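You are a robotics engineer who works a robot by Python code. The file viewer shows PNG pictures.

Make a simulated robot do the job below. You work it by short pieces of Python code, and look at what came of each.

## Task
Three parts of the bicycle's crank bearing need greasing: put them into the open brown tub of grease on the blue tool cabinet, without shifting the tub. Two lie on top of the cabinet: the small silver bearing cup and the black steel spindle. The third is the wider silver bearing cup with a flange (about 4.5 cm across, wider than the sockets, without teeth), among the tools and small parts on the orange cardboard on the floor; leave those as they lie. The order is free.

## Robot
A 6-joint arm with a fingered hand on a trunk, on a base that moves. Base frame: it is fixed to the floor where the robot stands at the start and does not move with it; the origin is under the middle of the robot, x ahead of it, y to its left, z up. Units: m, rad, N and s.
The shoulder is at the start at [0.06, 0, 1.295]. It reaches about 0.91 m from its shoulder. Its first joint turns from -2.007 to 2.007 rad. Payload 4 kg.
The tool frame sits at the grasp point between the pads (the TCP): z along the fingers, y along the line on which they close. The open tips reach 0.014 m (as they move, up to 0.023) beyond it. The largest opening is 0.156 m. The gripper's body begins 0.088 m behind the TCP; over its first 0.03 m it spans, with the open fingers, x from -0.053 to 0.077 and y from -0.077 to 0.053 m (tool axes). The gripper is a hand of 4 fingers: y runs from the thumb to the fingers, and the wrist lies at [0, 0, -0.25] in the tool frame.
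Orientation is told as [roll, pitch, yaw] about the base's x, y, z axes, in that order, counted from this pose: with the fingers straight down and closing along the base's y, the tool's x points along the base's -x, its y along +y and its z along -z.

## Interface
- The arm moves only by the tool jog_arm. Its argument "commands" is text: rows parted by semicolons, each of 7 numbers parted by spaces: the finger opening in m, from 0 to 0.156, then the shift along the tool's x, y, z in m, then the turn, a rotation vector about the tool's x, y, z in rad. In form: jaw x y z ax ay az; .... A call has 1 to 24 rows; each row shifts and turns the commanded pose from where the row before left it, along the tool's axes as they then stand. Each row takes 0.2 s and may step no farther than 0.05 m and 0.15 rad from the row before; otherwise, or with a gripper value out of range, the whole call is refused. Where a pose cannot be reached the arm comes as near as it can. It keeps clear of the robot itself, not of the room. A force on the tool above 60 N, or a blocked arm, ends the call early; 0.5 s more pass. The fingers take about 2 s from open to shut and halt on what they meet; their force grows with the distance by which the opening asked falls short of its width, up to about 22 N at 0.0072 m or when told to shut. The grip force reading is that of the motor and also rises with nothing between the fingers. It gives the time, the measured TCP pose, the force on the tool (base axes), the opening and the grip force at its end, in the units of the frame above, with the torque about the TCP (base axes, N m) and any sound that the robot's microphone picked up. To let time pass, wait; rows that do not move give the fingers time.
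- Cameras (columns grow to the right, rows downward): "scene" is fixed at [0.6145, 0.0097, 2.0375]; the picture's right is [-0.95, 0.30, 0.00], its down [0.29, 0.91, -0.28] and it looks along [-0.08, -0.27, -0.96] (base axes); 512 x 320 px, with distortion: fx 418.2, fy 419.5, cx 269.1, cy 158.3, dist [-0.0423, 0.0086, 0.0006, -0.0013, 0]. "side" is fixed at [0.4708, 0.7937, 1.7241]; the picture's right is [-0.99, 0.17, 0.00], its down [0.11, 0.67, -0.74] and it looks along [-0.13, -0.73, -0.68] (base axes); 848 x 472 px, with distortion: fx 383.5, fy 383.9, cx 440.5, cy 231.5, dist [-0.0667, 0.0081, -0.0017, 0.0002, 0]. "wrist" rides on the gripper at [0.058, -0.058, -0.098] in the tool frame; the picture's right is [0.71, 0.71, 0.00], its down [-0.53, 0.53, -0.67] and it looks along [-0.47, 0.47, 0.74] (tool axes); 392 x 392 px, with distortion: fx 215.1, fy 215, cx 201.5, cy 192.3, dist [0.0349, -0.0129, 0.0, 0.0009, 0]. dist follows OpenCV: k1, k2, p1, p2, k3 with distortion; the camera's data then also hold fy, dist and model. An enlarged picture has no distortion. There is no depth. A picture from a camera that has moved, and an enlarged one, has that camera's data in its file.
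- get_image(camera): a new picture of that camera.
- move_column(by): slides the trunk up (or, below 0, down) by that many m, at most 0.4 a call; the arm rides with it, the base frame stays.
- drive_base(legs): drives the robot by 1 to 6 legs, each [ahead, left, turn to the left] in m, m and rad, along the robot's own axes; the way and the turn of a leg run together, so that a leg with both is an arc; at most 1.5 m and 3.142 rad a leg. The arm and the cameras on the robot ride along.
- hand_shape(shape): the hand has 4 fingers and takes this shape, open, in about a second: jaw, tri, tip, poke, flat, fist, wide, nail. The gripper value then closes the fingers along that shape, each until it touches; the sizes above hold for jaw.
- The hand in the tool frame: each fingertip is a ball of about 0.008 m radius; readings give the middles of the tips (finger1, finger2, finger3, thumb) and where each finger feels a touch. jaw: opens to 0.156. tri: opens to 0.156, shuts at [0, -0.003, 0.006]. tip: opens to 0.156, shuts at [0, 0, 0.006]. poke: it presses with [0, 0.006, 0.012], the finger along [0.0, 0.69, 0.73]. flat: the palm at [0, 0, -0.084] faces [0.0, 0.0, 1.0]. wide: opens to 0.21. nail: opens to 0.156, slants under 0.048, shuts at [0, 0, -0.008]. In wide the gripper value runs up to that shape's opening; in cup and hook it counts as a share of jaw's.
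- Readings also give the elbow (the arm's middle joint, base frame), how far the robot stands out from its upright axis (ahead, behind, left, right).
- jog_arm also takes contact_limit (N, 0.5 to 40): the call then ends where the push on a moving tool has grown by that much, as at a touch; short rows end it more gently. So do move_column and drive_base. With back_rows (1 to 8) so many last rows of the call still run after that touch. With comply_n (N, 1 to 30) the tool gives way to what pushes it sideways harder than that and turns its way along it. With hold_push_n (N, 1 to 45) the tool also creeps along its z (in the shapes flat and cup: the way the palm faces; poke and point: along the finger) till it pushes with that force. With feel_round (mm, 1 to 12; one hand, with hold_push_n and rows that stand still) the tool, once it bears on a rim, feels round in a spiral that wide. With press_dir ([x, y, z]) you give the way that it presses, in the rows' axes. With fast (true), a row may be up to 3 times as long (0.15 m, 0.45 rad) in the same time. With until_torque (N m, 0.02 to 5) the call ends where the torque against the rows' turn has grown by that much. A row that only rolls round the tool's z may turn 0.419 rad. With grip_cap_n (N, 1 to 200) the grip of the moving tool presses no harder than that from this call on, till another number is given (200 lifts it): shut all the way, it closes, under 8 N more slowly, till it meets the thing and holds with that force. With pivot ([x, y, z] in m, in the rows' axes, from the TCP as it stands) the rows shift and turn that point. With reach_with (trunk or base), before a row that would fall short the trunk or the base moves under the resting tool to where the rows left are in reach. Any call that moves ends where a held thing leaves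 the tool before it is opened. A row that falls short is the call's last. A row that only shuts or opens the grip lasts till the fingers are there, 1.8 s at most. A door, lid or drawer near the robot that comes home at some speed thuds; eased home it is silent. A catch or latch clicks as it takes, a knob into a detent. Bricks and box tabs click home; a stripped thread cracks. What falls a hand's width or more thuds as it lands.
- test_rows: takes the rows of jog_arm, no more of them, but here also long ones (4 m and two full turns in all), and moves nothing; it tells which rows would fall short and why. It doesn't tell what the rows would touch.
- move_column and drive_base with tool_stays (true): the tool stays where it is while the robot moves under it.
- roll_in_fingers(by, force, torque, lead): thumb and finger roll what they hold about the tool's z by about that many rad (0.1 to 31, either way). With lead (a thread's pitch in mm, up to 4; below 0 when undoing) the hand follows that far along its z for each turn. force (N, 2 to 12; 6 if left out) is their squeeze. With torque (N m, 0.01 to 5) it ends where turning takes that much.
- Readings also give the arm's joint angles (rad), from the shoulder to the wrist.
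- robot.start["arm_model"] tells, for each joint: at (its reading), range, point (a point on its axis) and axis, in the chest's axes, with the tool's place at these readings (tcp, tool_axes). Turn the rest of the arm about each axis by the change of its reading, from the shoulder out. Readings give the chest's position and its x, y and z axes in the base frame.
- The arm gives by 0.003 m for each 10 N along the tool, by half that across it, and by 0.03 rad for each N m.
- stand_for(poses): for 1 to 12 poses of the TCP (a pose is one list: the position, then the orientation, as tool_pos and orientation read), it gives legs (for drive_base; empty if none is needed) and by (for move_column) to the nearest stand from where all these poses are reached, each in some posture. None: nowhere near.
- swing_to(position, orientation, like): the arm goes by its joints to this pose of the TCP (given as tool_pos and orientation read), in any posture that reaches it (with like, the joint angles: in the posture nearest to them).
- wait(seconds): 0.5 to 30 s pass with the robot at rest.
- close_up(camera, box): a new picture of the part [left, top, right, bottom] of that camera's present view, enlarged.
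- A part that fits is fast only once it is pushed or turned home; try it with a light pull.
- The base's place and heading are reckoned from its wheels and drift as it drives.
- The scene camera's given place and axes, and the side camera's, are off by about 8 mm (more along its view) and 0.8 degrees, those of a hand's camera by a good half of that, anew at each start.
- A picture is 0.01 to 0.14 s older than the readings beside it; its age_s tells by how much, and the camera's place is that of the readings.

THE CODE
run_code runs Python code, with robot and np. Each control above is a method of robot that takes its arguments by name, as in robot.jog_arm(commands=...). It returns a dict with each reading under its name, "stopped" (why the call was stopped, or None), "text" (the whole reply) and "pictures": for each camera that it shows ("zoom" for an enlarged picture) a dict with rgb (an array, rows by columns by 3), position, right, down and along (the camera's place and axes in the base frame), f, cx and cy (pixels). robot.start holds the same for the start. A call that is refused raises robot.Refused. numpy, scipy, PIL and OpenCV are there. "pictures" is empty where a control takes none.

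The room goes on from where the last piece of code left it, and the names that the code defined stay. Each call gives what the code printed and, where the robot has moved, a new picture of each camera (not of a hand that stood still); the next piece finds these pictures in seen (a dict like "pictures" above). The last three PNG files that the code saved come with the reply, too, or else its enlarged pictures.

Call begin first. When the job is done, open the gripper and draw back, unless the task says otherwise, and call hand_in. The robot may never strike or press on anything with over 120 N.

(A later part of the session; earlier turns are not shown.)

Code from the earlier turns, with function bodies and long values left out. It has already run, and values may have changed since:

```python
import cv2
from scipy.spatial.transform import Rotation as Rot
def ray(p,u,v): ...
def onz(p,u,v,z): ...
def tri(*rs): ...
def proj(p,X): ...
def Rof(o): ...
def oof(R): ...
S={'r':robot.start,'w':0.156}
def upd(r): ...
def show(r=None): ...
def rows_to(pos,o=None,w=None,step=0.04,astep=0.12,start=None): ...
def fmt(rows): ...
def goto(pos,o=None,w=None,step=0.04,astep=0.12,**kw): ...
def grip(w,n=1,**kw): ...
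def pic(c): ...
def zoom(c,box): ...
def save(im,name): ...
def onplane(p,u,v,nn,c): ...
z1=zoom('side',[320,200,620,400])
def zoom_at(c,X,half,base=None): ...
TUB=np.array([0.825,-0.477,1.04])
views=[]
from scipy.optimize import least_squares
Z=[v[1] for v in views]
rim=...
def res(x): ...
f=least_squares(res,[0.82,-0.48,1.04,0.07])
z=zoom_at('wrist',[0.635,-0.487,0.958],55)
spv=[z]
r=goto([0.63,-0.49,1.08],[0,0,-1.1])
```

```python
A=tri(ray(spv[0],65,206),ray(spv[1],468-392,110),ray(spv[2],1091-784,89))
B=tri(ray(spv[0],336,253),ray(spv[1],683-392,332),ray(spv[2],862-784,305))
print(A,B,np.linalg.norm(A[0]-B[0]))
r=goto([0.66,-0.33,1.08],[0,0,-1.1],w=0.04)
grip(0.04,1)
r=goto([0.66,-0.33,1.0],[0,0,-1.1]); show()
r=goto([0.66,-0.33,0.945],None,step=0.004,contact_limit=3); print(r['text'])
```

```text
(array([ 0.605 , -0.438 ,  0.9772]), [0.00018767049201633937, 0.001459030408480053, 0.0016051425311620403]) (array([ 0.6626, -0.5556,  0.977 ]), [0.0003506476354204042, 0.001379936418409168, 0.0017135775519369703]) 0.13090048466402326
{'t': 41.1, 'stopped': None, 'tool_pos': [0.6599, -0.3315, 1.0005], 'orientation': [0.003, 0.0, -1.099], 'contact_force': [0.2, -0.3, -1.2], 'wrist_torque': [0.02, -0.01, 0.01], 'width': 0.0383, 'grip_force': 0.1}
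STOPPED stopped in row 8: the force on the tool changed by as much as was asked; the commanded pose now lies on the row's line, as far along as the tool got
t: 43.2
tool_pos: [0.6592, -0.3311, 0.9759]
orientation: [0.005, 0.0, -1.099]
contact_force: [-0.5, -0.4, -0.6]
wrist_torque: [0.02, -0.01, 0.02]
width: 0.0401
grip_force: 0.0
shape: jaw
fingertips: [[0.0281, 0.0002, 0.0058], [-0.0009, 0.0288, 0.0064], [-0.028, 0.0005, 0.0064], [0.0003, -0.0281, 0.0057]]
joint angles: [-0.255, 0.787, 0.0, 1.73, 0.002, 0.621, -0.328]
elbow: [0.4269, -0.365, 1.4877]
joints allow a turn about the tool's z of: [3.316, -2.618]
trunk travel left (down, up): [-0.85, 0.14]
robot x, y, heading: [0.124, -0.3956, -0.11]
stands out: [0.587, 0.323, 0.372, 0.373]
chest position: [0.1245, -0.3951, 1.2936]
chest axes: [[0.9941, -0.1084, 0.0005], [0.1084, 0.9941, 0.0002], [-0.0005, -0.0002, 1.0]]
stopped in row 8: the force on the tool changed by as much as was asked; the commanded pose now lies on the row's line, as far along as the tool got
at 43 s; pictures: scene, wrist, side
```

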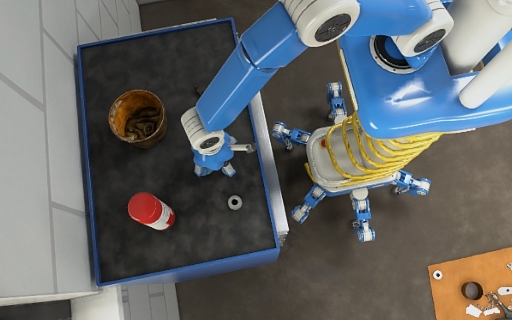

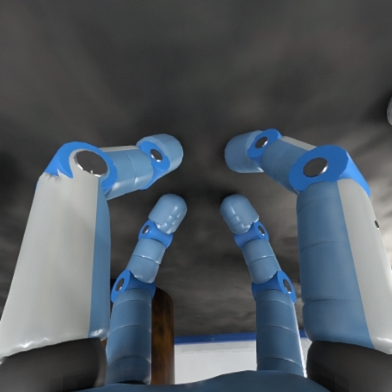

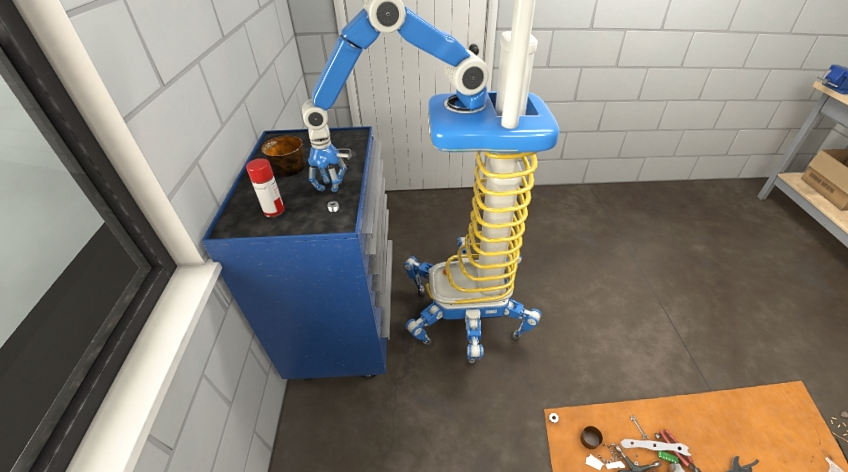

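```python
r=grip(0.04,8,hold_push_n=3); print(r['text'])
r=goto([0.66,-0.33,1.06],None)
r=grip(0.156)
CUP=np.array([0.648,-0.207,0.977])
cv=[]
for P,o in [([0.645,-0.21,1.05],[0,0,-1.1]),([0.645,-0.21,1.05],[0,0,0.3]),([0.62,-0.21,1.14],[0,0,0.3]),([0.62,-0.23,1.14],[0,0,-2.7]),([0.645,-0.21,1.05],[0,0,-2.7]),([0.645,-0.21,1.05],[0,0,-4.2])]:
    if o[2]==-2.7 and len(cv)==3: goto(P,[0,0,-1.2])
    goto(P,o); r=grip(0.156,2)
    p=pic('wrist'); z=zoom_at('wrist',CUP,40,p); cv.append((r,p,z))
save(np.vstack([np.hstack([v[2]['rgb'] for v in cv[:3]]),np.hstack([v[2]['rgb'] for v in cv[3:]])]),'a.png')
show()
```

```text
t: 45.2
tool_pos: [0.6601, -0.3302, 0.9751]
orientation: [0.005, 0.0, -1.099]
contact_force: [0.3, 0.0, 4.0]
mean force: [-0.34, -0.3, 2.71]
wrist_torque: [-0.05, 0.02, 0.01]
width: 0.0399
grip_force: 0.1
shape: jaw
fingertips: [[0.0281, 0.0002, 0.0058], [-0.0009, 0.0288, 0.0064], [-0.028, 0.0005, 0.0064], [0.0003, -0.0281, 0.0057]]
touch: [-, [0.0008, 0.0272, 0.0146], -, [-0.0006, -0.0285, 0.0156]]
joint angles: [-0.257, 0.787, 0.0, 1.73, 0.002, 0.62, -0.326]
elbow: [0.4264, -0.3632, 1.4875]
joints allow a turn about the tool's z of: [3.316, -2.618]
trunk travel left (down, up): [-0.85, 0.14]
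robot x, y, heading: [0.124, -0.3956, -0.11]
stands out: [0.587, 0.323, 0.372, 0.373]
chest position: [0.1248, -0.395, 1.2937]
chest axes: [[0.9941, -0.1084, 0.0003], [0.1084, 0.9941, 0.0001], [-0.0003, -0.0001, 1.0]]
{'t': 68.8, 'stopped': None, 'tool_pos': [0.6437, -0.2106, 1.0473], 'orientation': [-0.003, -0.005, 2.087], 'contact_force': [-0.4, 0.1, -0.1], 'wrist_torque': [0.0, 0.0, 0.01], 'width': 0.1547, 'grip_force': 0.0}
at 69 s; pictures: scene, wrist, side, a.png
```

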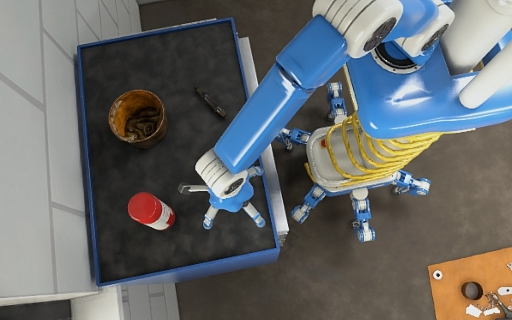

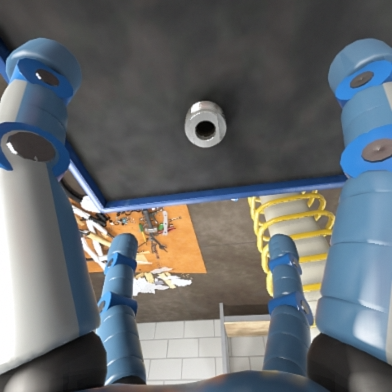

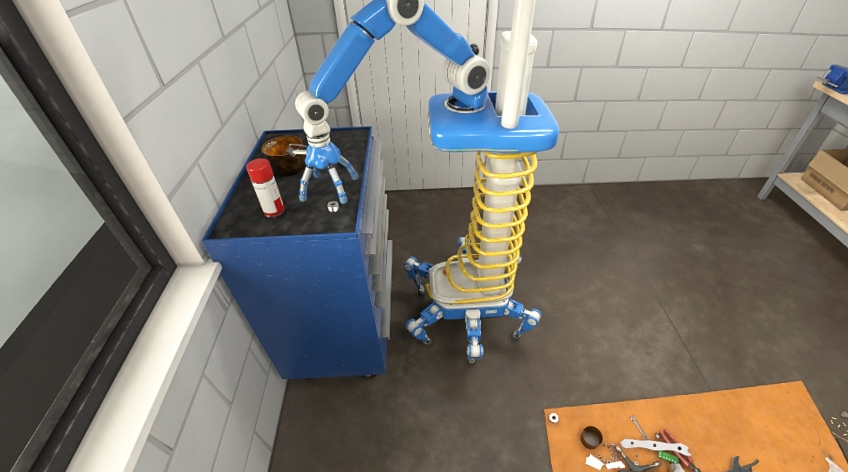

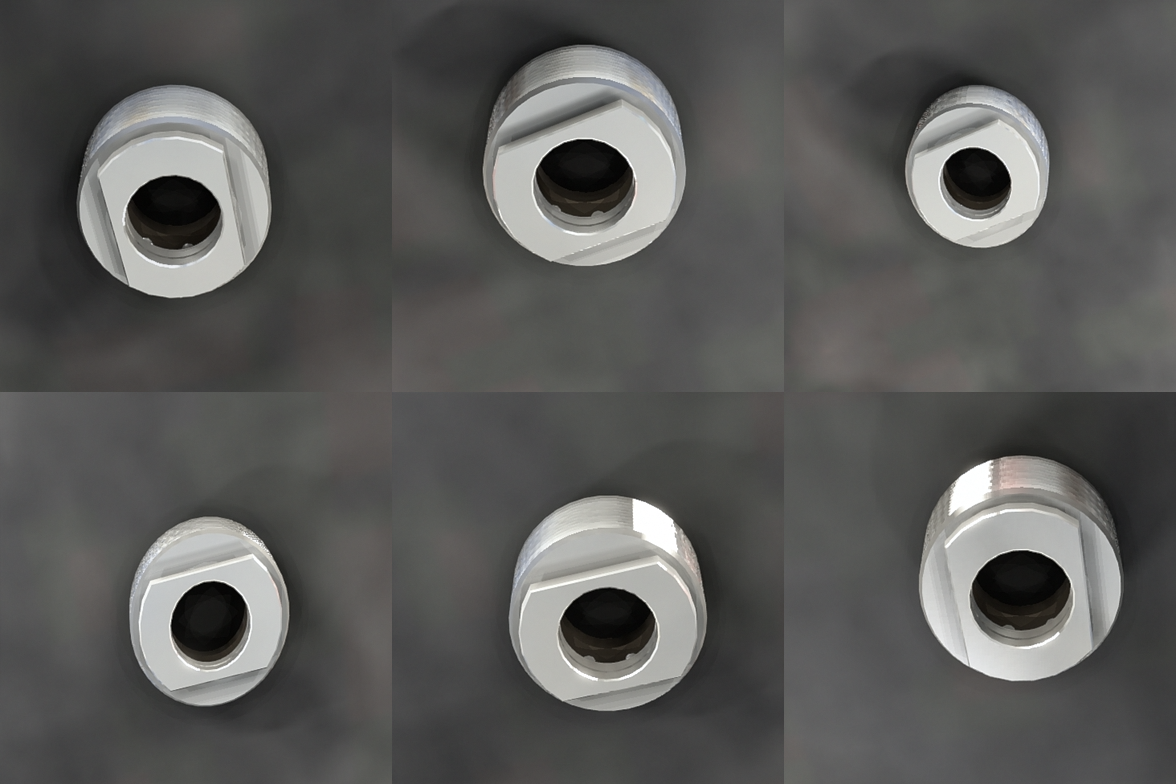

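```python
ZT=0.960
CAL=np.zeros(6)
def cal(p,c=None):
    c=CAL if c is None else c
    R=np.stack([p['right'],p['down'],p['along']],1)
    q=dict(p); R2=R@Rot.from_rotvec(c[3:]).as_matrix()
    q['position']=np.array(p['position'])+R@c[:3]; q['right'],q['down'],q['along']=R2.T
    return q
CZ=[v[2] for v in cv]
hole=[(172.5,220),(584.5-392,185.5),(976.5-784,183),(209.5,626.5-392),(608-392,633.5-392),(1020.5-784,597-392)]
bott=[(177,85),(587-392,44),(980-784,85),(207,516-392),(611-392,495-392),(1020-784,456-392)]
sides=[[(78,212),(271,208)],[(484-392,178),(685-392,165)],[(906-784,178),(1049-784,172)],[(130,620-392),(289,612-392)],[(510-392,622-392),(706-392,620-392)],[(920-784,583-392),(1123-784,580-392)]]
feats=[list(zip(CZ,hole)),list(zip(Z,[(226,160),(185,145),(170,168)])),list(zip(Z,[(200,162),(188,171),(198,166)])),
 list(zip(spv,[(65,206),(76,110),(307,89)])),list(zip(spv,[(336,253),(291,332),(78,305)]))]
def res(x):
    c=x[:6]; pts=x[6:21].reshape(5,3); rm=x[21:25]; rc=x[25]
    out=[]
    for X,fs in zip(pts,feats):
        for z,uv in fs:
            o,d=ray(cal(z,c),*uv); out+=list(np.cross(X-o,d)/0.001)
    for z,ps in zip(Z,rim):
        zc=cal(z,c)
        for u,v in ps:
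            X=onz(zc,u,v,rm[2]); out.append((np.hypot(*(X[:2]-rm[:2]))-rm[3])/0.002)
    for z,b_,ss in zip(CZ,bott,sides):
        zc=cal(z,c)
        out.append((np.linalg.norm(onz(zc,*b_,ZT)[:2]-pts[0,:2])-rc)/0.001)
        for s_ in ss: out.append((np.linalg.norm(onz(zc,*s_,pts[0,2]-0.003)[:2]-pts[0,:2])-rc)/0.001)
    out+=[(pts[3,2]-ZT-0.0105)/0.001,(pts[4,2]-ZT-0.0105)/0.001]
    out+=list(c[:3]/0.005)+list(c[3:]/0.008)
    return np.array(out)
x0=np.r_[np.zeros(6),CUP,[0.812,-0.47,0.98],[0.822,-0.48,0.98],A[0],B[0],[0.821,-0.48,1.055,0.068],0.017]
f=least_squares(res,x0,x_scale=0.001); x=f.x
print('cal',x[:6]);print(x[6:21].reshape(5,3));print('rim',x[21:25],'cup r',x[25],'rms',np.std(f.fun))
CAL=x[:6].copy(); CUP=x[6:9].copy(); SPA=x[15:18].copy(); SPB=x[18:21].copy(); RIM=x[21:25].copy()
print(np.linalg.norm(SPA-SPB))
```

```text
cal [-0.0023 -0.0037  0.0015 -0.0006  0.0039 -0.0047]
[[ 0.6475 -0.2125  0.9763]
 [ 0.8119 -0.47    0.9754]
 [ 0.8224 -0.4807  0.9748]
 [ 0.6027 -0.4376  0.9706]
 [ 0.6615 -0.5562  0.9708]]
rim [ 0.821  -0.4822  1.0523  0.0689] cup r 0.01739433737953714 rms 0.36698770391928076
0.13233883343326042
at 69 s; pictures: none, as the robot has not moved
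```

```python
def finger_pts(w):
    rt=w/2+0.008
    base=np.array([0.047,-0.084]); tip=np.array([rt,0.006])
    kn=np.array([0.052+(rt-0.0245)*0.36,-0.0385]); dj=kn+(tip-kn)*0.62+np.array([0.002,0.001])
    P=[];Rr=[]
    for a_,b_,r0,r1 in [(base,kn,0.012,0.011),(kn,dj,0.011,0.010),(dj,tip,0.010,0.009)]:
        for s in np.linspace(0,1,6): P.append(a_+(b_-a_)*s); Rr.append(r0+(r1-r0)*s)
    return np.array(P),np.array(Rr)
def hand_spheres(w):
    P,Rr=finger_pts(w); out=[];rr=[]
    for a_ in np.arange(4)*np.pi/2:
        out+=[[p[0]*np.cos(a_),p[0]*np.sin(a_),p[1]] for p in P]; rr+=list(Rr)
    for a_ in np.arange(16)*np.pi/8:
        for zz in (-0.096,-0.115): out.append([0.045*np.cos(a_),0.045*np.sin(a_),zz]); rr.append(0.012)
    out.append([0.064,-0.064,-0.108]); rr.append(0.03)
    return np.array(out),np.array(rr)
def tub_clear(X,rr,rim=None):
    rim=RIM if rim is None else rim
    q=np.stack([np.hypot(X[:,0]-rim[0],X[:,1]-rim[1]),X[:,2]],1)
    a_=np.array([rim[3]-0.009,ZT]); b_=np.array([rim[3]-0.0005,rim[2]-0.001])
    s=np.clip((q-a_)@(b_-a_)/((b_-a_)@(b_-a_)),0,1)
    return np.linalg.norm(q-a_-s[:,None]*(b_-a_),axis=1)-rr-0.002
def clear(pos,R,w,rim=None):
    H,rr=hand_spheres(w); return tub_clear(H@R.T+pos,rr,rim).min()
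def tilt(yaw,az,th):
    # hand with given yaw, then leaned by th so that its fingers point toward azimuth az
    ax=np.array([np.sin(az),-np.cos(az),0])
    return Rot.from_rotvec(ax*th).as_matrix()@Rof([0,0,yaw])
for th in (0,10,15,20,25,30,35,40):
    line=[]
    for off in (0.0,0.01,0.02,0.025,0.03,0.035):
        R=tilt(-np.pi/4,-np.pi/2,np.radians(th)); z=1.10
        while z>0.98 and clear(np.array([RIM[0],RIM[1]-off,z]),R,0.046)>0.005: z-=0.001
        line.append(round(z,3))
    print(th,line)
# overlay of tub model
def circ(c,r,z): a_=np.linspace(0,2*np.pi,90); return np.stack([c[0]+r*np.cos(a_),c[1]+r*np.sin(a_),0*a_+z],1)
def overlay(p,curves,scale=2):
    im=cv2.resize(p['rgb'],None,fx=scale,fy=scale,interpolation=cv2.INTER_CUBIC).copy()
    for C,col in curves:
        for u,v in proj(p,C): cv2.circle(im,(int(round((u+.5)*scale)),int(round((v+.5)*scale))),1,col,-1)
    return im
goto([0.645,-0.23,1.10],[0,0,-2.9]); goto([0.66,-0.36,1.10],[0,0,-1.5]); grip(0.156,2)
z=cal(zoom_at('wrist',[0.821,-0.482,1.0],80))
save(np.hstack([overlay(z,[(circ(RIM,RIM[3],RIM[2]),(0,255,0)),(circ(RIM,0.061,ZT),(255,0,0))]),overlay(cal(Z[1]),[(circ(RIM,RIM[3],RIM[2]),(0,255,0)),(circ(RIM,0.060,0.98),(255,0,0))])]),'a.png')
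```

```text
0 [1.025, 1.04, 1.055, 1.061, 1.067, 1.071]
10 [1.038, 1.026, 1.048, 1.057, 1.064, 1.067]
15 [1.043, 1.034, 1.045, 1.054, 1.062, 1.065]
20 [1.048, 1.04, 1.04, 1.052, 1.06, 1.063]
25 [1.053, 1.045, 1.034, 1.048, 1.058, 1.061]
30 [1.057, 1.051, 1.037, 1.043, 1.056, 1.059]
35 [1.061, 1.056, 1.046, 1.035, 1.053, 1.057]
40 [1.066, 1.061, 1.052, 1.043, 1.05, 1.055]
at 75 s; pictures: scene, wrist, side, a.png
```

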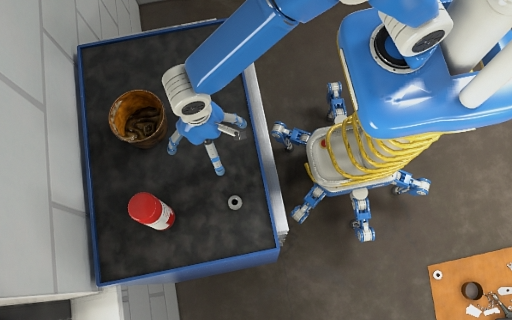

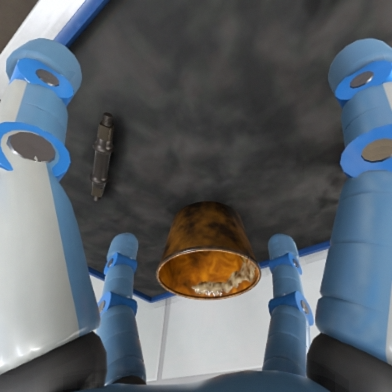

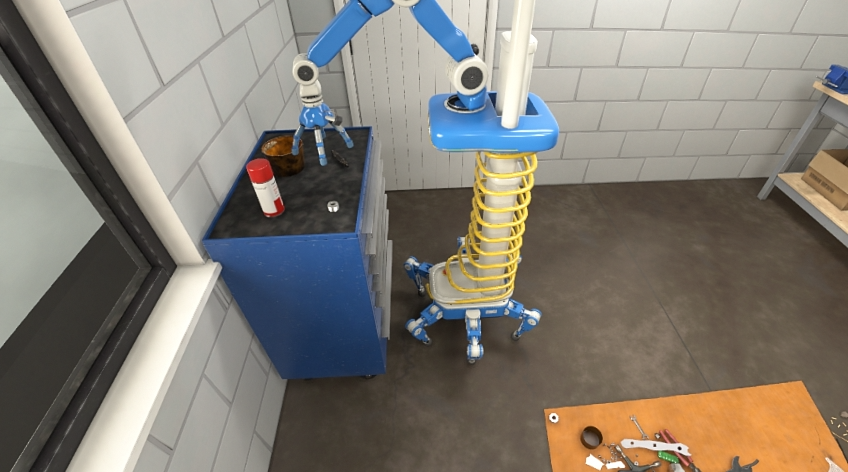

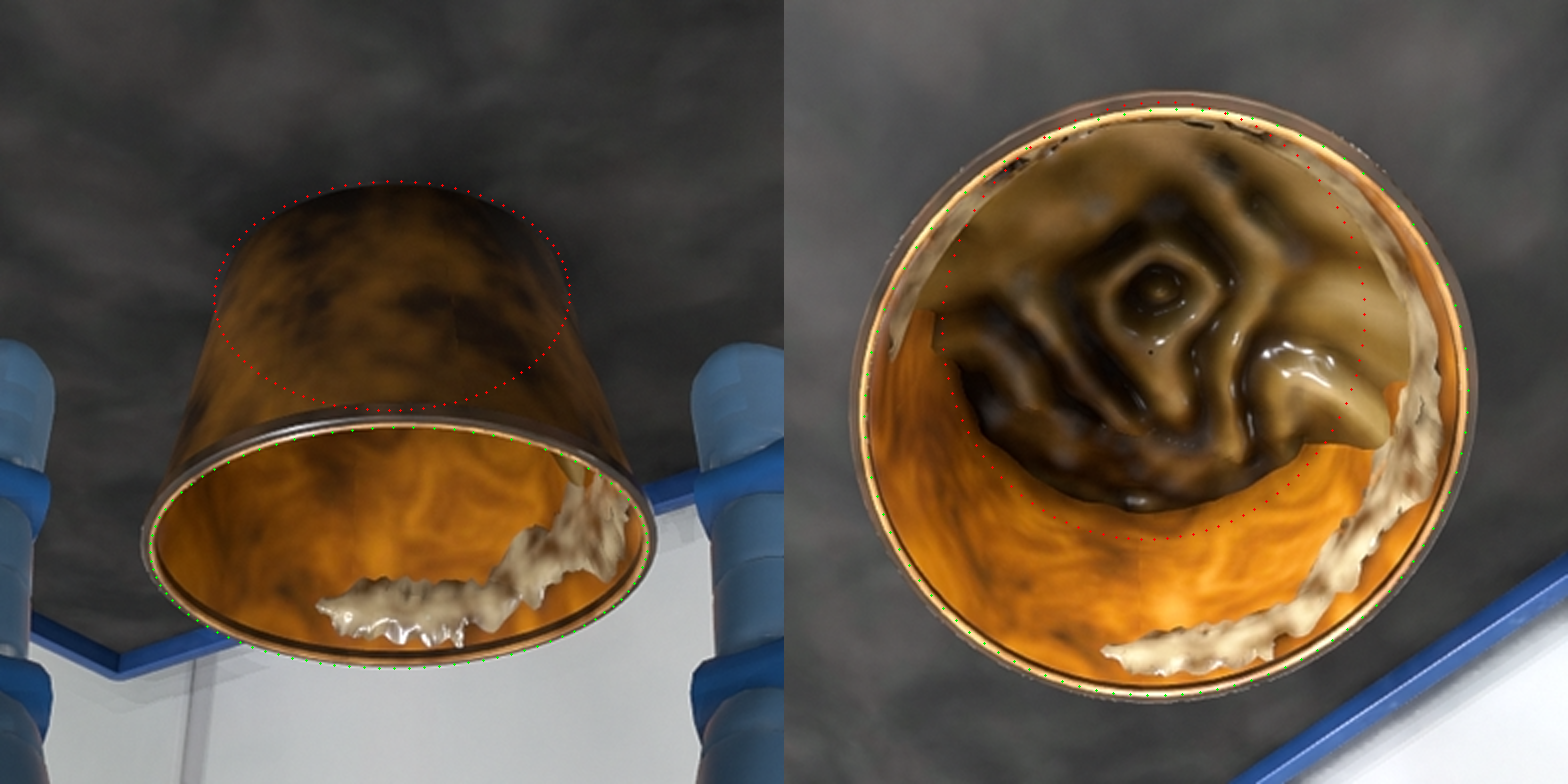

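```python
def settle(pos,o,tol=0.0008,n=2):
    for i in range(n):
        r=grip(S['w'],2)
        if np.linalg.norm(np.array(r['tool_pos'])-pos)<tol: break
        goto(pos,o)
    return S['r']
goto([CUP[0],CUP[1],1.08],[0,0,0.3],w=0.056)
goto([CUP[0],CUP[1],1.01],[0,0,0.3]); settle(np.array([CUP[0],CUP[1],1.01]),[0,0,0.3]); show()
z=cal(zoom_at('wrist',CUP,60)); im1=overlay(z,[(circ(CUP,0.008,CUP[2]),(0,255,0)),(circ(CUP,0.0174,ZT),(255,0,0))],1)
r=goto([CUP[0],CUP[1],0.978],[0,0,0.3],step=0.008,contact_limit=4); r=grip(0.056,2); print(r['text'])
z=cal(zoom_at('wrist',CUP,90)); im2=overlay(z,[(circ(CUP,0.008,CUP[2]),(0,255,0)),(circ(CUP,0.0174,ZT),(255,0,0))],1)
save(np.hstack([im1,im2]),'a.png')
```

```text
{'t': 82.8, 'stopped': None, 'tool_pos': [0.6457, -0.2105, 1.0111], 'orientation': [-0.002, -0.004, 0.3], 'contact_force': [-0.2, 1.1, 0.4], 'wrist_torque': [0.04, 0.04, -0.01], 'width': 0.0553, 'grip_force': 0.1}
t: 85.0
tool_pos: [0.648, -0.2147, 0.9774]
orientation: [0.005, 0.002, 0.302]
contact_force: [0.1, -0.6, 0.7]
mean force: [0.07, -0.31, 0.04]
wrist_torque: [-0.03, 0.03, 0.0]
width: 0.0553
grip_force: 0.0
shape: jaw
fingertips: [[0.0366, -0.0002, 0.0068], [-0.0005, 0.0359, 0.0062], [-0.0363, -0.0005, 0.007], [0.0005, -0.0359, 0.0058]]
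joint angles: [-0.489, 0.827, 0.0, 1.639, 0.01, 0.679, -1.497]
elbow: [0.4219, -0.3072, 1.4759]
joints allow a turn about the tool's z of: [4.363, -1.396]
trunk travel left (down, up): [-0.85, 0.14]
robot x, y, heading: [0.124, -0.3956, -0.11]
stands out: [0.572, 0.323, 0.372, 0.373]
chest position: [0.1255, -0.3935, 1.2955]
chest axes: [[0.9941, -0.1084, 0.0], [0.1084, 0.9941, 0.0001], [0.0, -0.0001, 1.0]]
at 85 s; pictures: scene, wrist, side, a.png
```

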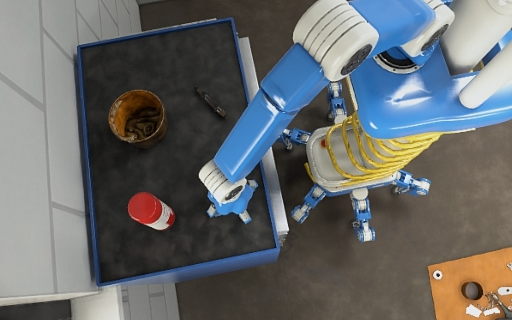

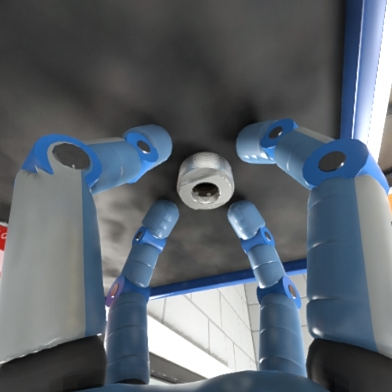

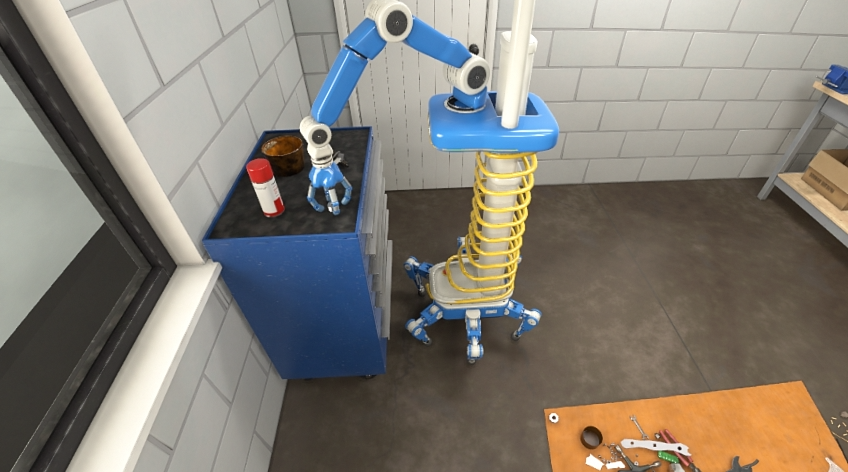

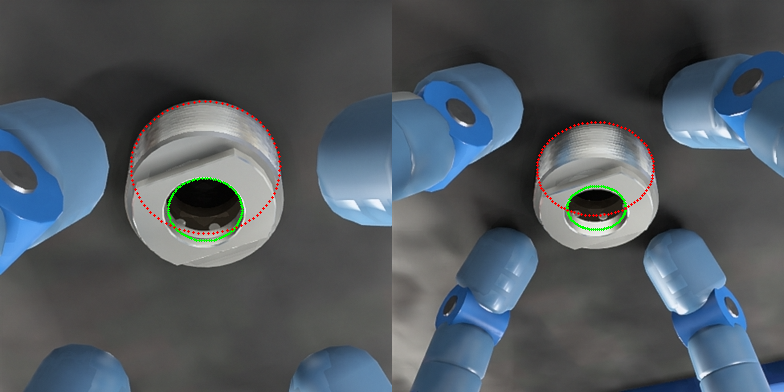

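```python
goto([CUP[0],CUP[1]-0.0006,0.977],[0.002,0,0.3]); r=grip(0.056,2); show()
r=grip(0.042,2); show()
r=grip(0.02,3,grip_cap_n=12); print(r['text'])
p=np.array(r['tool_pos'])
r=goto(p+[0,0,0.03],None,step=0.008); r=grip(0.02,2); print(r['text'])
save(zoom_at('side',r['tool_pos'],35),'a.png')
```

```text
{'t': 86.0, 'stopped': None, 'tool_pos': [0.6462, -0.2131, 0.9766], 'orientation': [0.005, 0.002, 0.302], 'contact_force': [-0.1, 0.3, -0.6], 'wrist_torque': [0.03, 0.0, -0.01], 'width': 0.0553, 'grip_force': 0.1}
{'t': 87.2, 'stopped': None, 'tool_pos': [0.6463, -0.2131, 0.9766], 'orientation': [0.005, 0.002, 0.302], 'contact_force': [0.4, 0.6, 0.1], 'wrist_torque': [0.0, 0.01, -0.04], 'width': 0.0417, 'grip_force': 0.0}
t: 88.4
tool_pos: [0.6463, -0.2131, 0.9765]
orientation: [0.005, 0.002, 0.302]
contact_force: [0.9, 0.0, 0.4]
mean force: [-0.17, -0.12, 0.05]
wrist_torque: [-0.01, 0.01, 0.0]
width: 0.0329
grip_force: 11.5
shape: jaw
fingertips: [[0.0223, -0.0002, 0.0048], [-0.0002, 0.022, 0.0053], [-0.0214, -0.0002, 0.0057], [0.0005, -0.0222, 0.0054]]
touch: [[0.0162, -0.0008, 0.0056], [0.0003, 0.0167, 0.0042], [-0.0166, 0.0004, 0.005], [0.0001, -0.0156, 0.0051]]
joint angles: [-0.492, 0.831, 0.0, 1.639, 0.01, 0.675, -1.496]
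elbow: [0.4202, -0.3064, 1.4761]
joints allow a turn about the tool's z of: [4.363, -1.396]
trunk travel left (down, up): [-0.85, 0.14]
robot x, y, heading: [0.124, -0.3956, -0.11]
stands out: [0.564, 0.323, 0.372, 0.372]
chest position: [0.1256, -0.3934, 1.2955]
chest axes: [[0.9941, -0.1084, 0.0], [0.1084, 0.9941, 0.0], [0.0, 0.0, 1.0]]
t: 90.2
tool_pos: [0.6462, -0.213, 1.0061]
orientation: [0.005, 0.002, 0.302]
contact_force: [0.3, 0.0, -0.4]
mean force: [0.16, -0.01, -0.61]
wrist_torque: [0.01, 0.01, 0.01]
width: 0.0324
grip_force: 11.7
shape: jaw
fingertips: [[0.0218, 0.0004, 0.0047], [-0.0002, 0.022, 0.0053], [-0.0214, -0.0002, 0.0057], [-0.0002, -0.0207, 0.0048]]
touch: [[0.0155, 0.0001, 0.0047], [0.0001, 0.0167, 0.0051], [-0.0172, 0.0001, 0.0052], [-0.0009, -0.0158, 0.0046]]
joint angles: [-0.492, 0.759, 0.0, 1.656, 0.009, 0.73, -1.494]
elbow: [0.4086, -0.3107, 1.4941]
joints allow a turn about the tool's z of: [4.363, -1.396]
trunk travel left (down, up): [-0.85, 0.14]
robot x, y, heading: [0.124, -0.3956, -0.11]
stands out: [0.563, 0.323, 0.372, 0.372]
chest position: [0.1258, -0.3932, 1.2955]
chest axes: [[0.9941, -0.1084, -0.0002], [0.1084, 0.9941, -0.0002], [0.0002, 0.0001, 1.0]]
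at 90 s; pictures: scene, wrist, side, a.png
```

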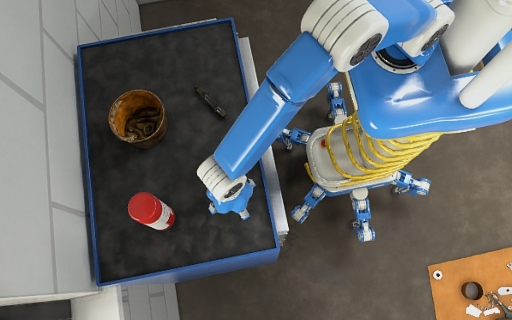

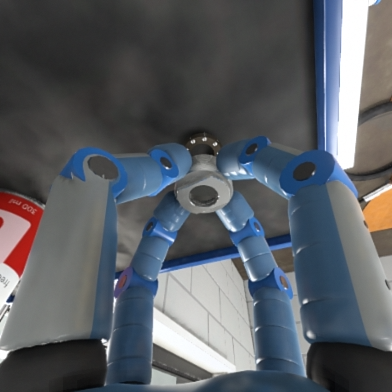

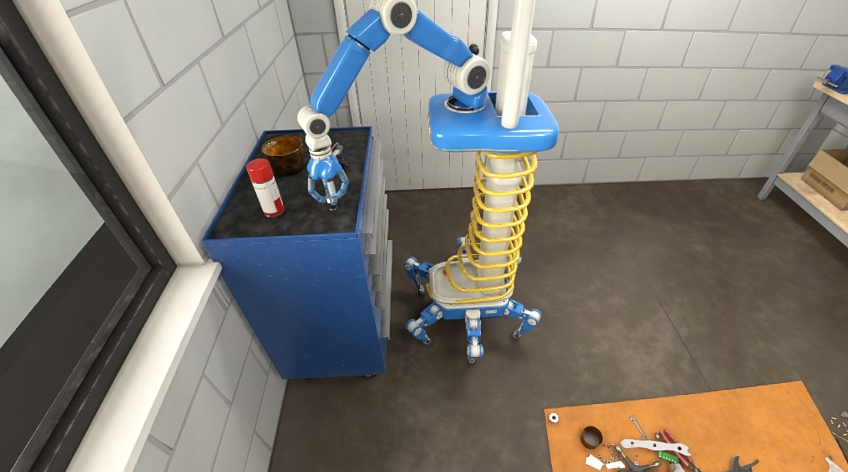

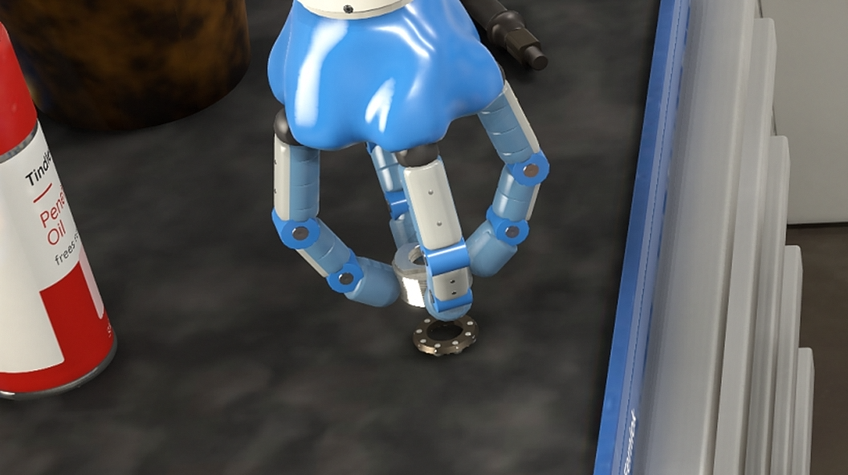

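```python
r=goto([0.646,-0.213,1.13],None,step=0.03)
z=cal(zoom_at('wrist',[CUP[0],CUP[1],ZT],35)); save(overlay(z,[(circ(CUP,0.0174,ZT),(255,0,0))],1),'b.png')
r=goto([0.66,-0.40,1.14],[0,0,0.6],step=0.03)
R1=tilt(np.pi/4,-np.pi/2,np.radians(25))
tgt=np.array([RIM[0],RIM[1]-0.019,1.11])
print(robot.test_rows(commands=fmt(rows_to(tgt,R1,step=0.1)+rows_to(tgt-[0,0,0.09],R1,step=0.1,start=(tgt,R1))))['text'])
r=goto(tgt+[0,0,0.02],R1,step=0.025,astep=0.08); r=goto(tgt,R1,step=0.01); r=grip(0.02,3); print(r['text'])
H,rr=hand_spheres(0.033); Xh=H@Rof(r['orientation']).T+r['tool_pos']
z=cal(pic('wrist')); save(overlay(z,[(circ(RIM,RIM[3],RIM[2]),(0,255,0)),(Xh[:72],(255,0,0))]),'a.png')
```

```text
every row is in reach
fingertips at the last pose, as now bent (base frame): [[0.806, -0.519, 1.023], [0.805, -0.491, 1.01], [0.836, -0.491, 1.009], [0.836, -0.518, 1.022]]
t: 97.5
tool_pos: [0.8193, -0.4992, 1.1097]
orientation: [-0.317, 0.299, 0.739]
contact_force: [0.8, -0.5, -1.0]
mean force: [-0.05, -0.08, -0.67]
wrist_torque: [0.01, -0.02, 0.01]
width: 0.0319
grip_force: 11.8
shape: jaw
fingertips: [[0.0215, 0.0003, 0.0051], [-0.0006, 0.0215, 0.005], [-0.0225, -0.0005, 0.0048], [-0.0002, -0.0207, 0.0048]]
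touch: [[0.0159, 0.0003, 0.0052], [0.0, 0.0167, 0.0055], [-0.0172, -0.0012, 0.0053], [-0.0003, -0.016, 0.004]]
joint angles: [-0.119, 1.075, 0.0, 0.808, -0.452, 1.288, -2.213]
elbow: [0.474, -0.4001, 1.4102]
joints allow a turn about the tool's z of: [5.236, -0.698]
trunk travel left (down, up): [-0.85, 0.14]
robot x, y, heading: [0.124, -0.3956, -0.11]
stands out: [0.758, 0.323, 0.372, 0.372]
chest position: [0.1249, -0.3942, 1.2941]
chest axes: [[0.9941, -0.1084, 0.0003], [0.1084, 0.9941, -0.0001], [-0.0002, 0.0002, 1.0]]
at 98 s; pictures: scene, wrist, side, b.png, a.png
```

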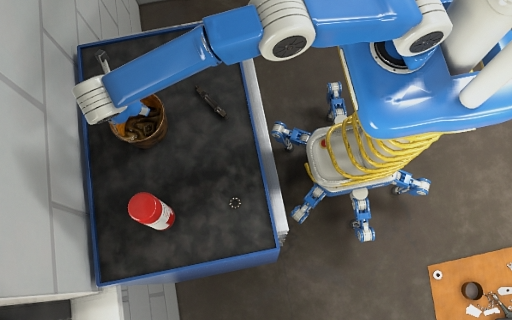

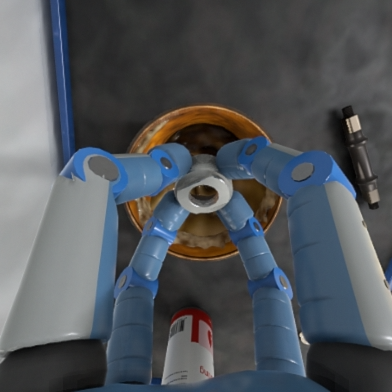

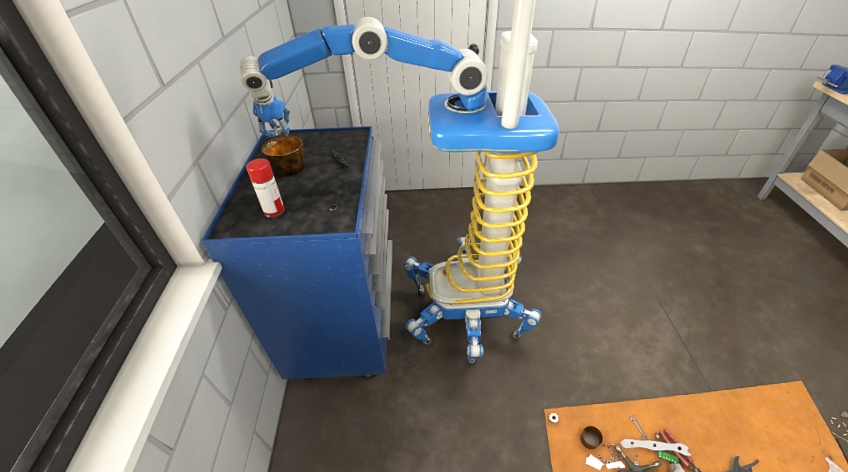

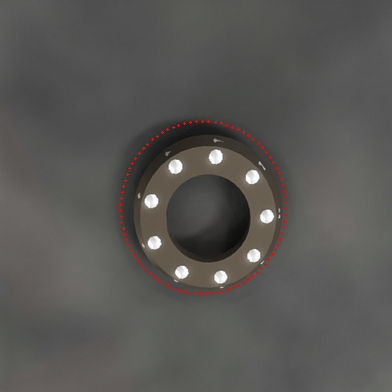

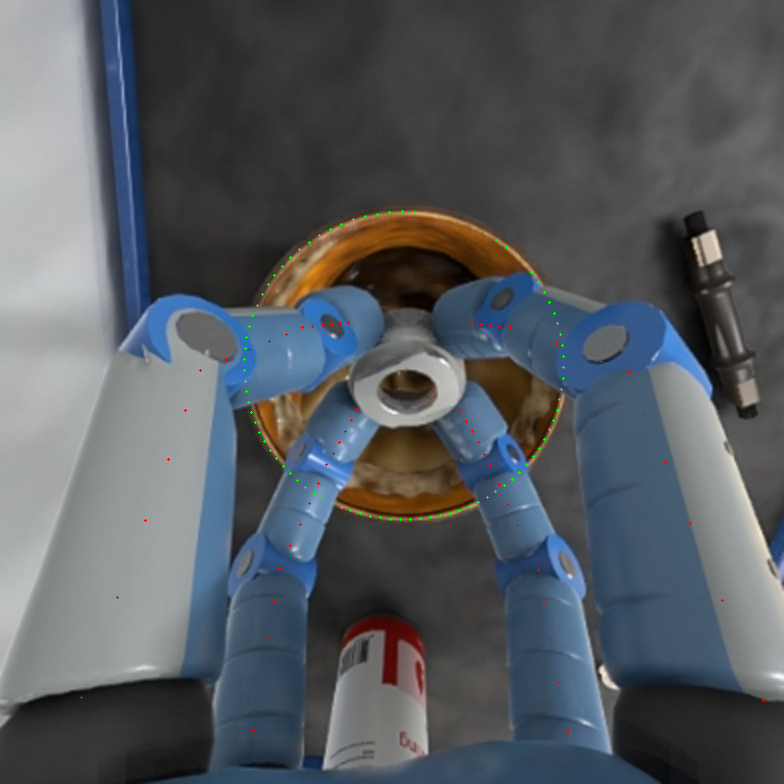

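```python
for off in (0.014,0.016,0.018,0.02,0.022):
    print(off,[(z,round(clear(np.array([RIM[0],RIM[1]-off,z]),R1,0.042)*1000,1)) for z in (1.05,1.04,1.035,1.03,1.025,1.02,1.015)])
tgt=np.array([RIM[0],RIM[1]-0.019,1.06])
r=goto(tgt,R1,step=0.008,contact_limit=2); r=grip(0.02,2); show()
print(clear(np.array(r['tool_pos']),Rof(r['orientation']),0.033))
save(zoom_at('side',[0.82,-0.48,1.06],40),'a.png')
```

```text
0.014 [(1.05, np.float64(10.5)), (1.04, np.float64(4.4)), (1.035, np.float64(2.9)), (1.03, np.float64(2.3)), (1.025, np.float64(1.0)), (1.02, np.float64(0.1)), (1.015, np.float64(-0.9))]
0.016 [(1.05, np.float64(11.5)), (1.04, np.float64(5.6)), (1.035, np.float64(4.2)), (1.03, np.float64(3.6)), (1.025, np.float64(2.5)), (1.02, np.float64(1.5)), (1.015, np.float64(0.6))]
0.018 [(1.05, np.float64(12.4)), (1.04, np.float64(6.9)), (1.035, np.float64(5.5)), (1.03, np.float64(4.9)), (1.025, np.float64(3.9)), (1.02, np.float64(2.9)), (1.015, np.float64(2.1))]
0.02 [(1.05, np.float64(11.1)), (1.04, np.float64(8.0)), (1.035, np.float64(6.5)), (1.03, np.float64(5.8)), (1.025, np.float64(5.2)), (1.02, np.float64(4.3)), (1.015, np.float64(3.5))]
0.022 [(1.05, np.float64(9.4)), (1.04, np.float64(6.4)), (1.035, np.float64(4.9)), (1.03, np.float64(4.1)), (1.025, np.float64(3.5)), (1.02, np.float64(2.9)), (1.015, np.float64(2.3))]
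{'t': 100.4, 'stopped': None, 'tool_pos': [0.8224, -0.5014, 1.0585], 'orientation': [-0.322, 0.308, 0.735], 'contact_force': [-0.2, 0.4, 0.5], 'wrist_torque': [-0.03, 0.0, -0.03], 'width': 0.032, 'grip_force': 11.9}
0.017042970686036885
at 100 s; pictures: scene, wrist, side, a.png
```

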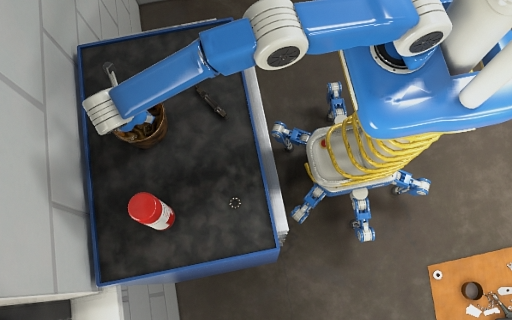

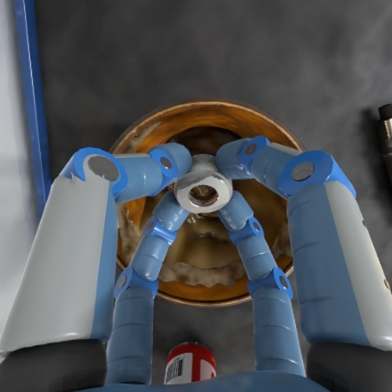

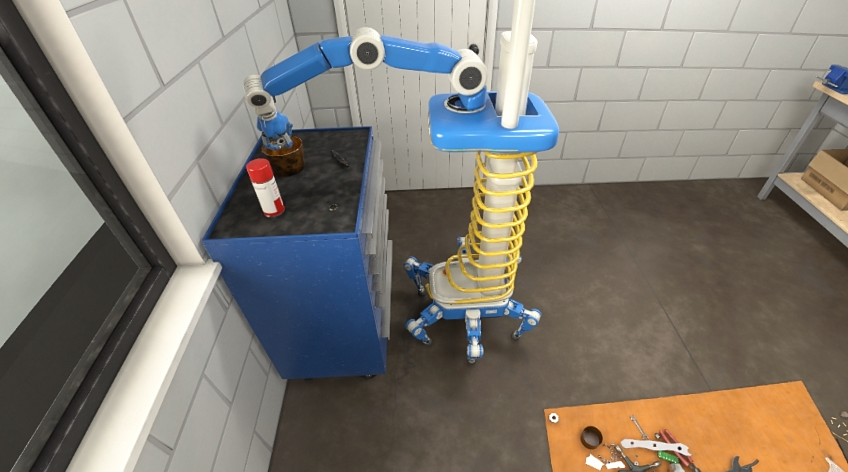

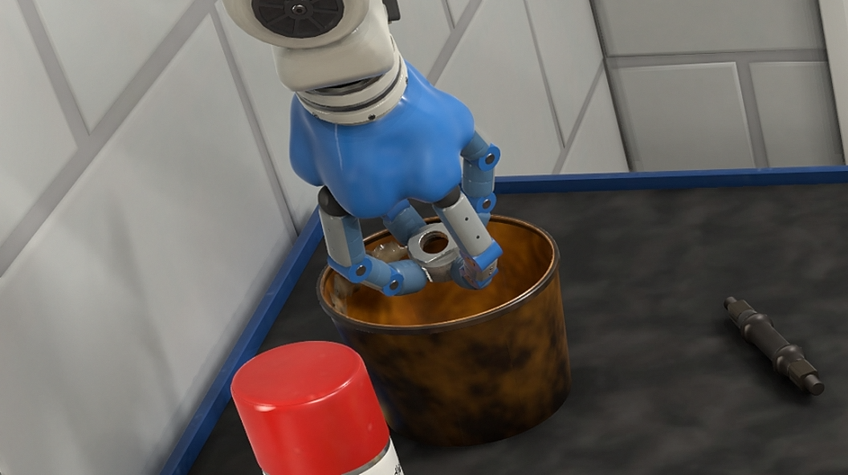

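```python
def shift(d,step=0.008,w=None,**kw):
    d=np.array(d,float); n_=int(max(1,np.ceil(np.linalg.norm(d)/step))); R=Rof(S['r']['orientation'])
    w=S['w'] if w is None else w; S['w']=w
    rows=[[w,*(R.T@d/n_),0,0,0]]*n_
    for i in range(0,n_,24):
        r=upd(robot.jog_arm(commands=fmt(rows[i:i+24]),**kw))
        if r['stopped']: print('STOPPED',r['stopped']); break
    return r
def cl(w): r=S['r']; return round(clear(np.array(r['tool_pos']),Rof(r['orientation']),w)*1000,1)
r=shift([-0.001,-0.0007,-0.023],0.005,contact_limit=2); r=grip(0.02,2); show(); print(cl(0.033),cl(0.042))
e=np.array([RIM[0],RIM[1]-0.020,1.017])-r['tool_pos']; e[:2]*=0.7
r=shift(e,0.004,contact_limit=2); r=grip(0.02,3); show(); print(r['mean force'],cl(0.033),cl(0.042))
save(zoom_at('side',[0.82,-0.48,1.05],40),'a.png')
```

```text
{'t': 102.5, 'stopped': None, 'tool_pos': [0.8225, -0.5024, 1.0354], 'orientation': [-0.324, 0.307, 0.738], 'contact_force': [0.6, -0.7, -1.2], 'wrist_torque': [-0.01, -0.01, 0.0], 'width': 0.032, 'grip_force': 11.7}
7.3 5.7
{'t': 104.7, 'stopped': None, 'tool_pos': [0.8204, -0.5017, 1.0162], 'orientation': [-0.323, 0.306, 0.738], 'contact_force': [0.7, 1.0, 0.2], 'wrist_torque': [-0.03, -0.03, 0.02], 'width': 0.032, 'grip_force': 12.2}
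[0.17, 0.16, -0.38] 3.6 2.7
at 105 s; pictures: scene, wrist, side, a.png
```

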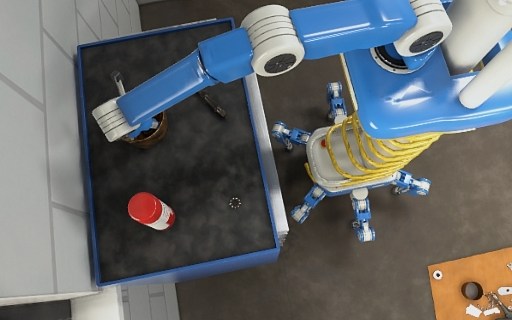

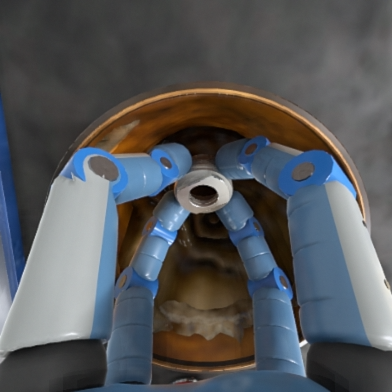

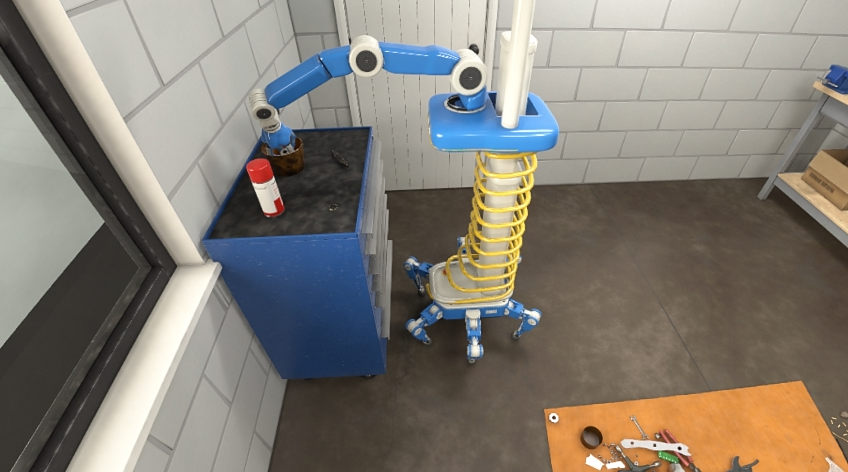

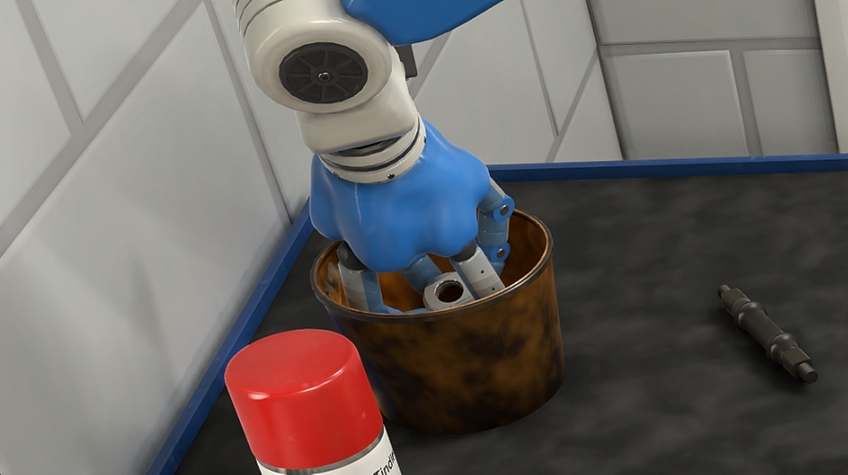

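```python
r=grip(0.041,4); print(r['text'])
save(pic('wrist'),'b.png')
r=shift([0,0,0.04],0.005,contact_limit=2.5); show()
r=shift([0,0,0.07],0.015); r=grip(0.11,2); show()
z=cal(zoom_at('wrist',[RIM[0],RIM[1],1.02],85)); save(overlay(z,[(circ(RIM,RIM[3],RIM[2]),(0,255,0))]),'a.png'); zc1=z
```

```text
t: 106.3
tool_pos: [0.8204, -0.5017, 1.0164]
orientation: [-0.323, 0.306, 0.738]
contact_force: [-0.1, -0.3, 0.0]
mean force: [0.0, 0.04, -0.09]
wrist_torque: [0.01, 0.0, -0.02]
width: 0.0399
grip_force: 0.1
shape: jaw
fingertips: [[0.0287, -0.0004, 0.0063], [-0.0005, 0.0278, 0.0062], [-0.0279, -0.0008, 0.0063], [0.0007, -0.0282, 0.0073]]
joint angles: [-0.119, 1.239, 0.0, 0.782, -0.482, 1.169, -2.147]
elbow: [0.4883, -0.4021, 1.3596]
joints allow a turn about the tool's z of: [5.061, -0.873]
trunk travel left (down, up): [-0.85, 0.14]
robot x, y, heading: [0.124, -0.3956, -0.11]
stands out: [0.762, 0.323, 0.372, 0.372]
chest position: [0.1252, -0.3944, 1.2941]
chest axes: [[0.9941, -0.1084, 0.0], [0.1084, 0.9941, 0.0], [0.0, 0.0, 1.0]]
{'t': 108.4, 'stopped': None, 'tool_pos': [0.8205, -0.5011, 1.0564], 'orientation': [-0.323, 0.306, 0.74], 'contact_force': [-1.2, -0.4, 0.2], 'wrist_torque': [0.0, 0.0, -0.01], 'width': 0.0399, 'grip_force': 0.1}
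{'t': 111.2, 'stopped': None, 'tool_pos': [0.8199, -0.5029, 1.1247], 'orientation': [-0.323, 0.305, 0.736], 'contact_force': [-0.5, -0.6, 0.0], 'wrist_torque': [-0.01, 0.01, -0.02], 'width': 0.1085, 'grip_force': 0.2}
at 111 s; pictures: scene, wrist, side, b.png, a.png
```

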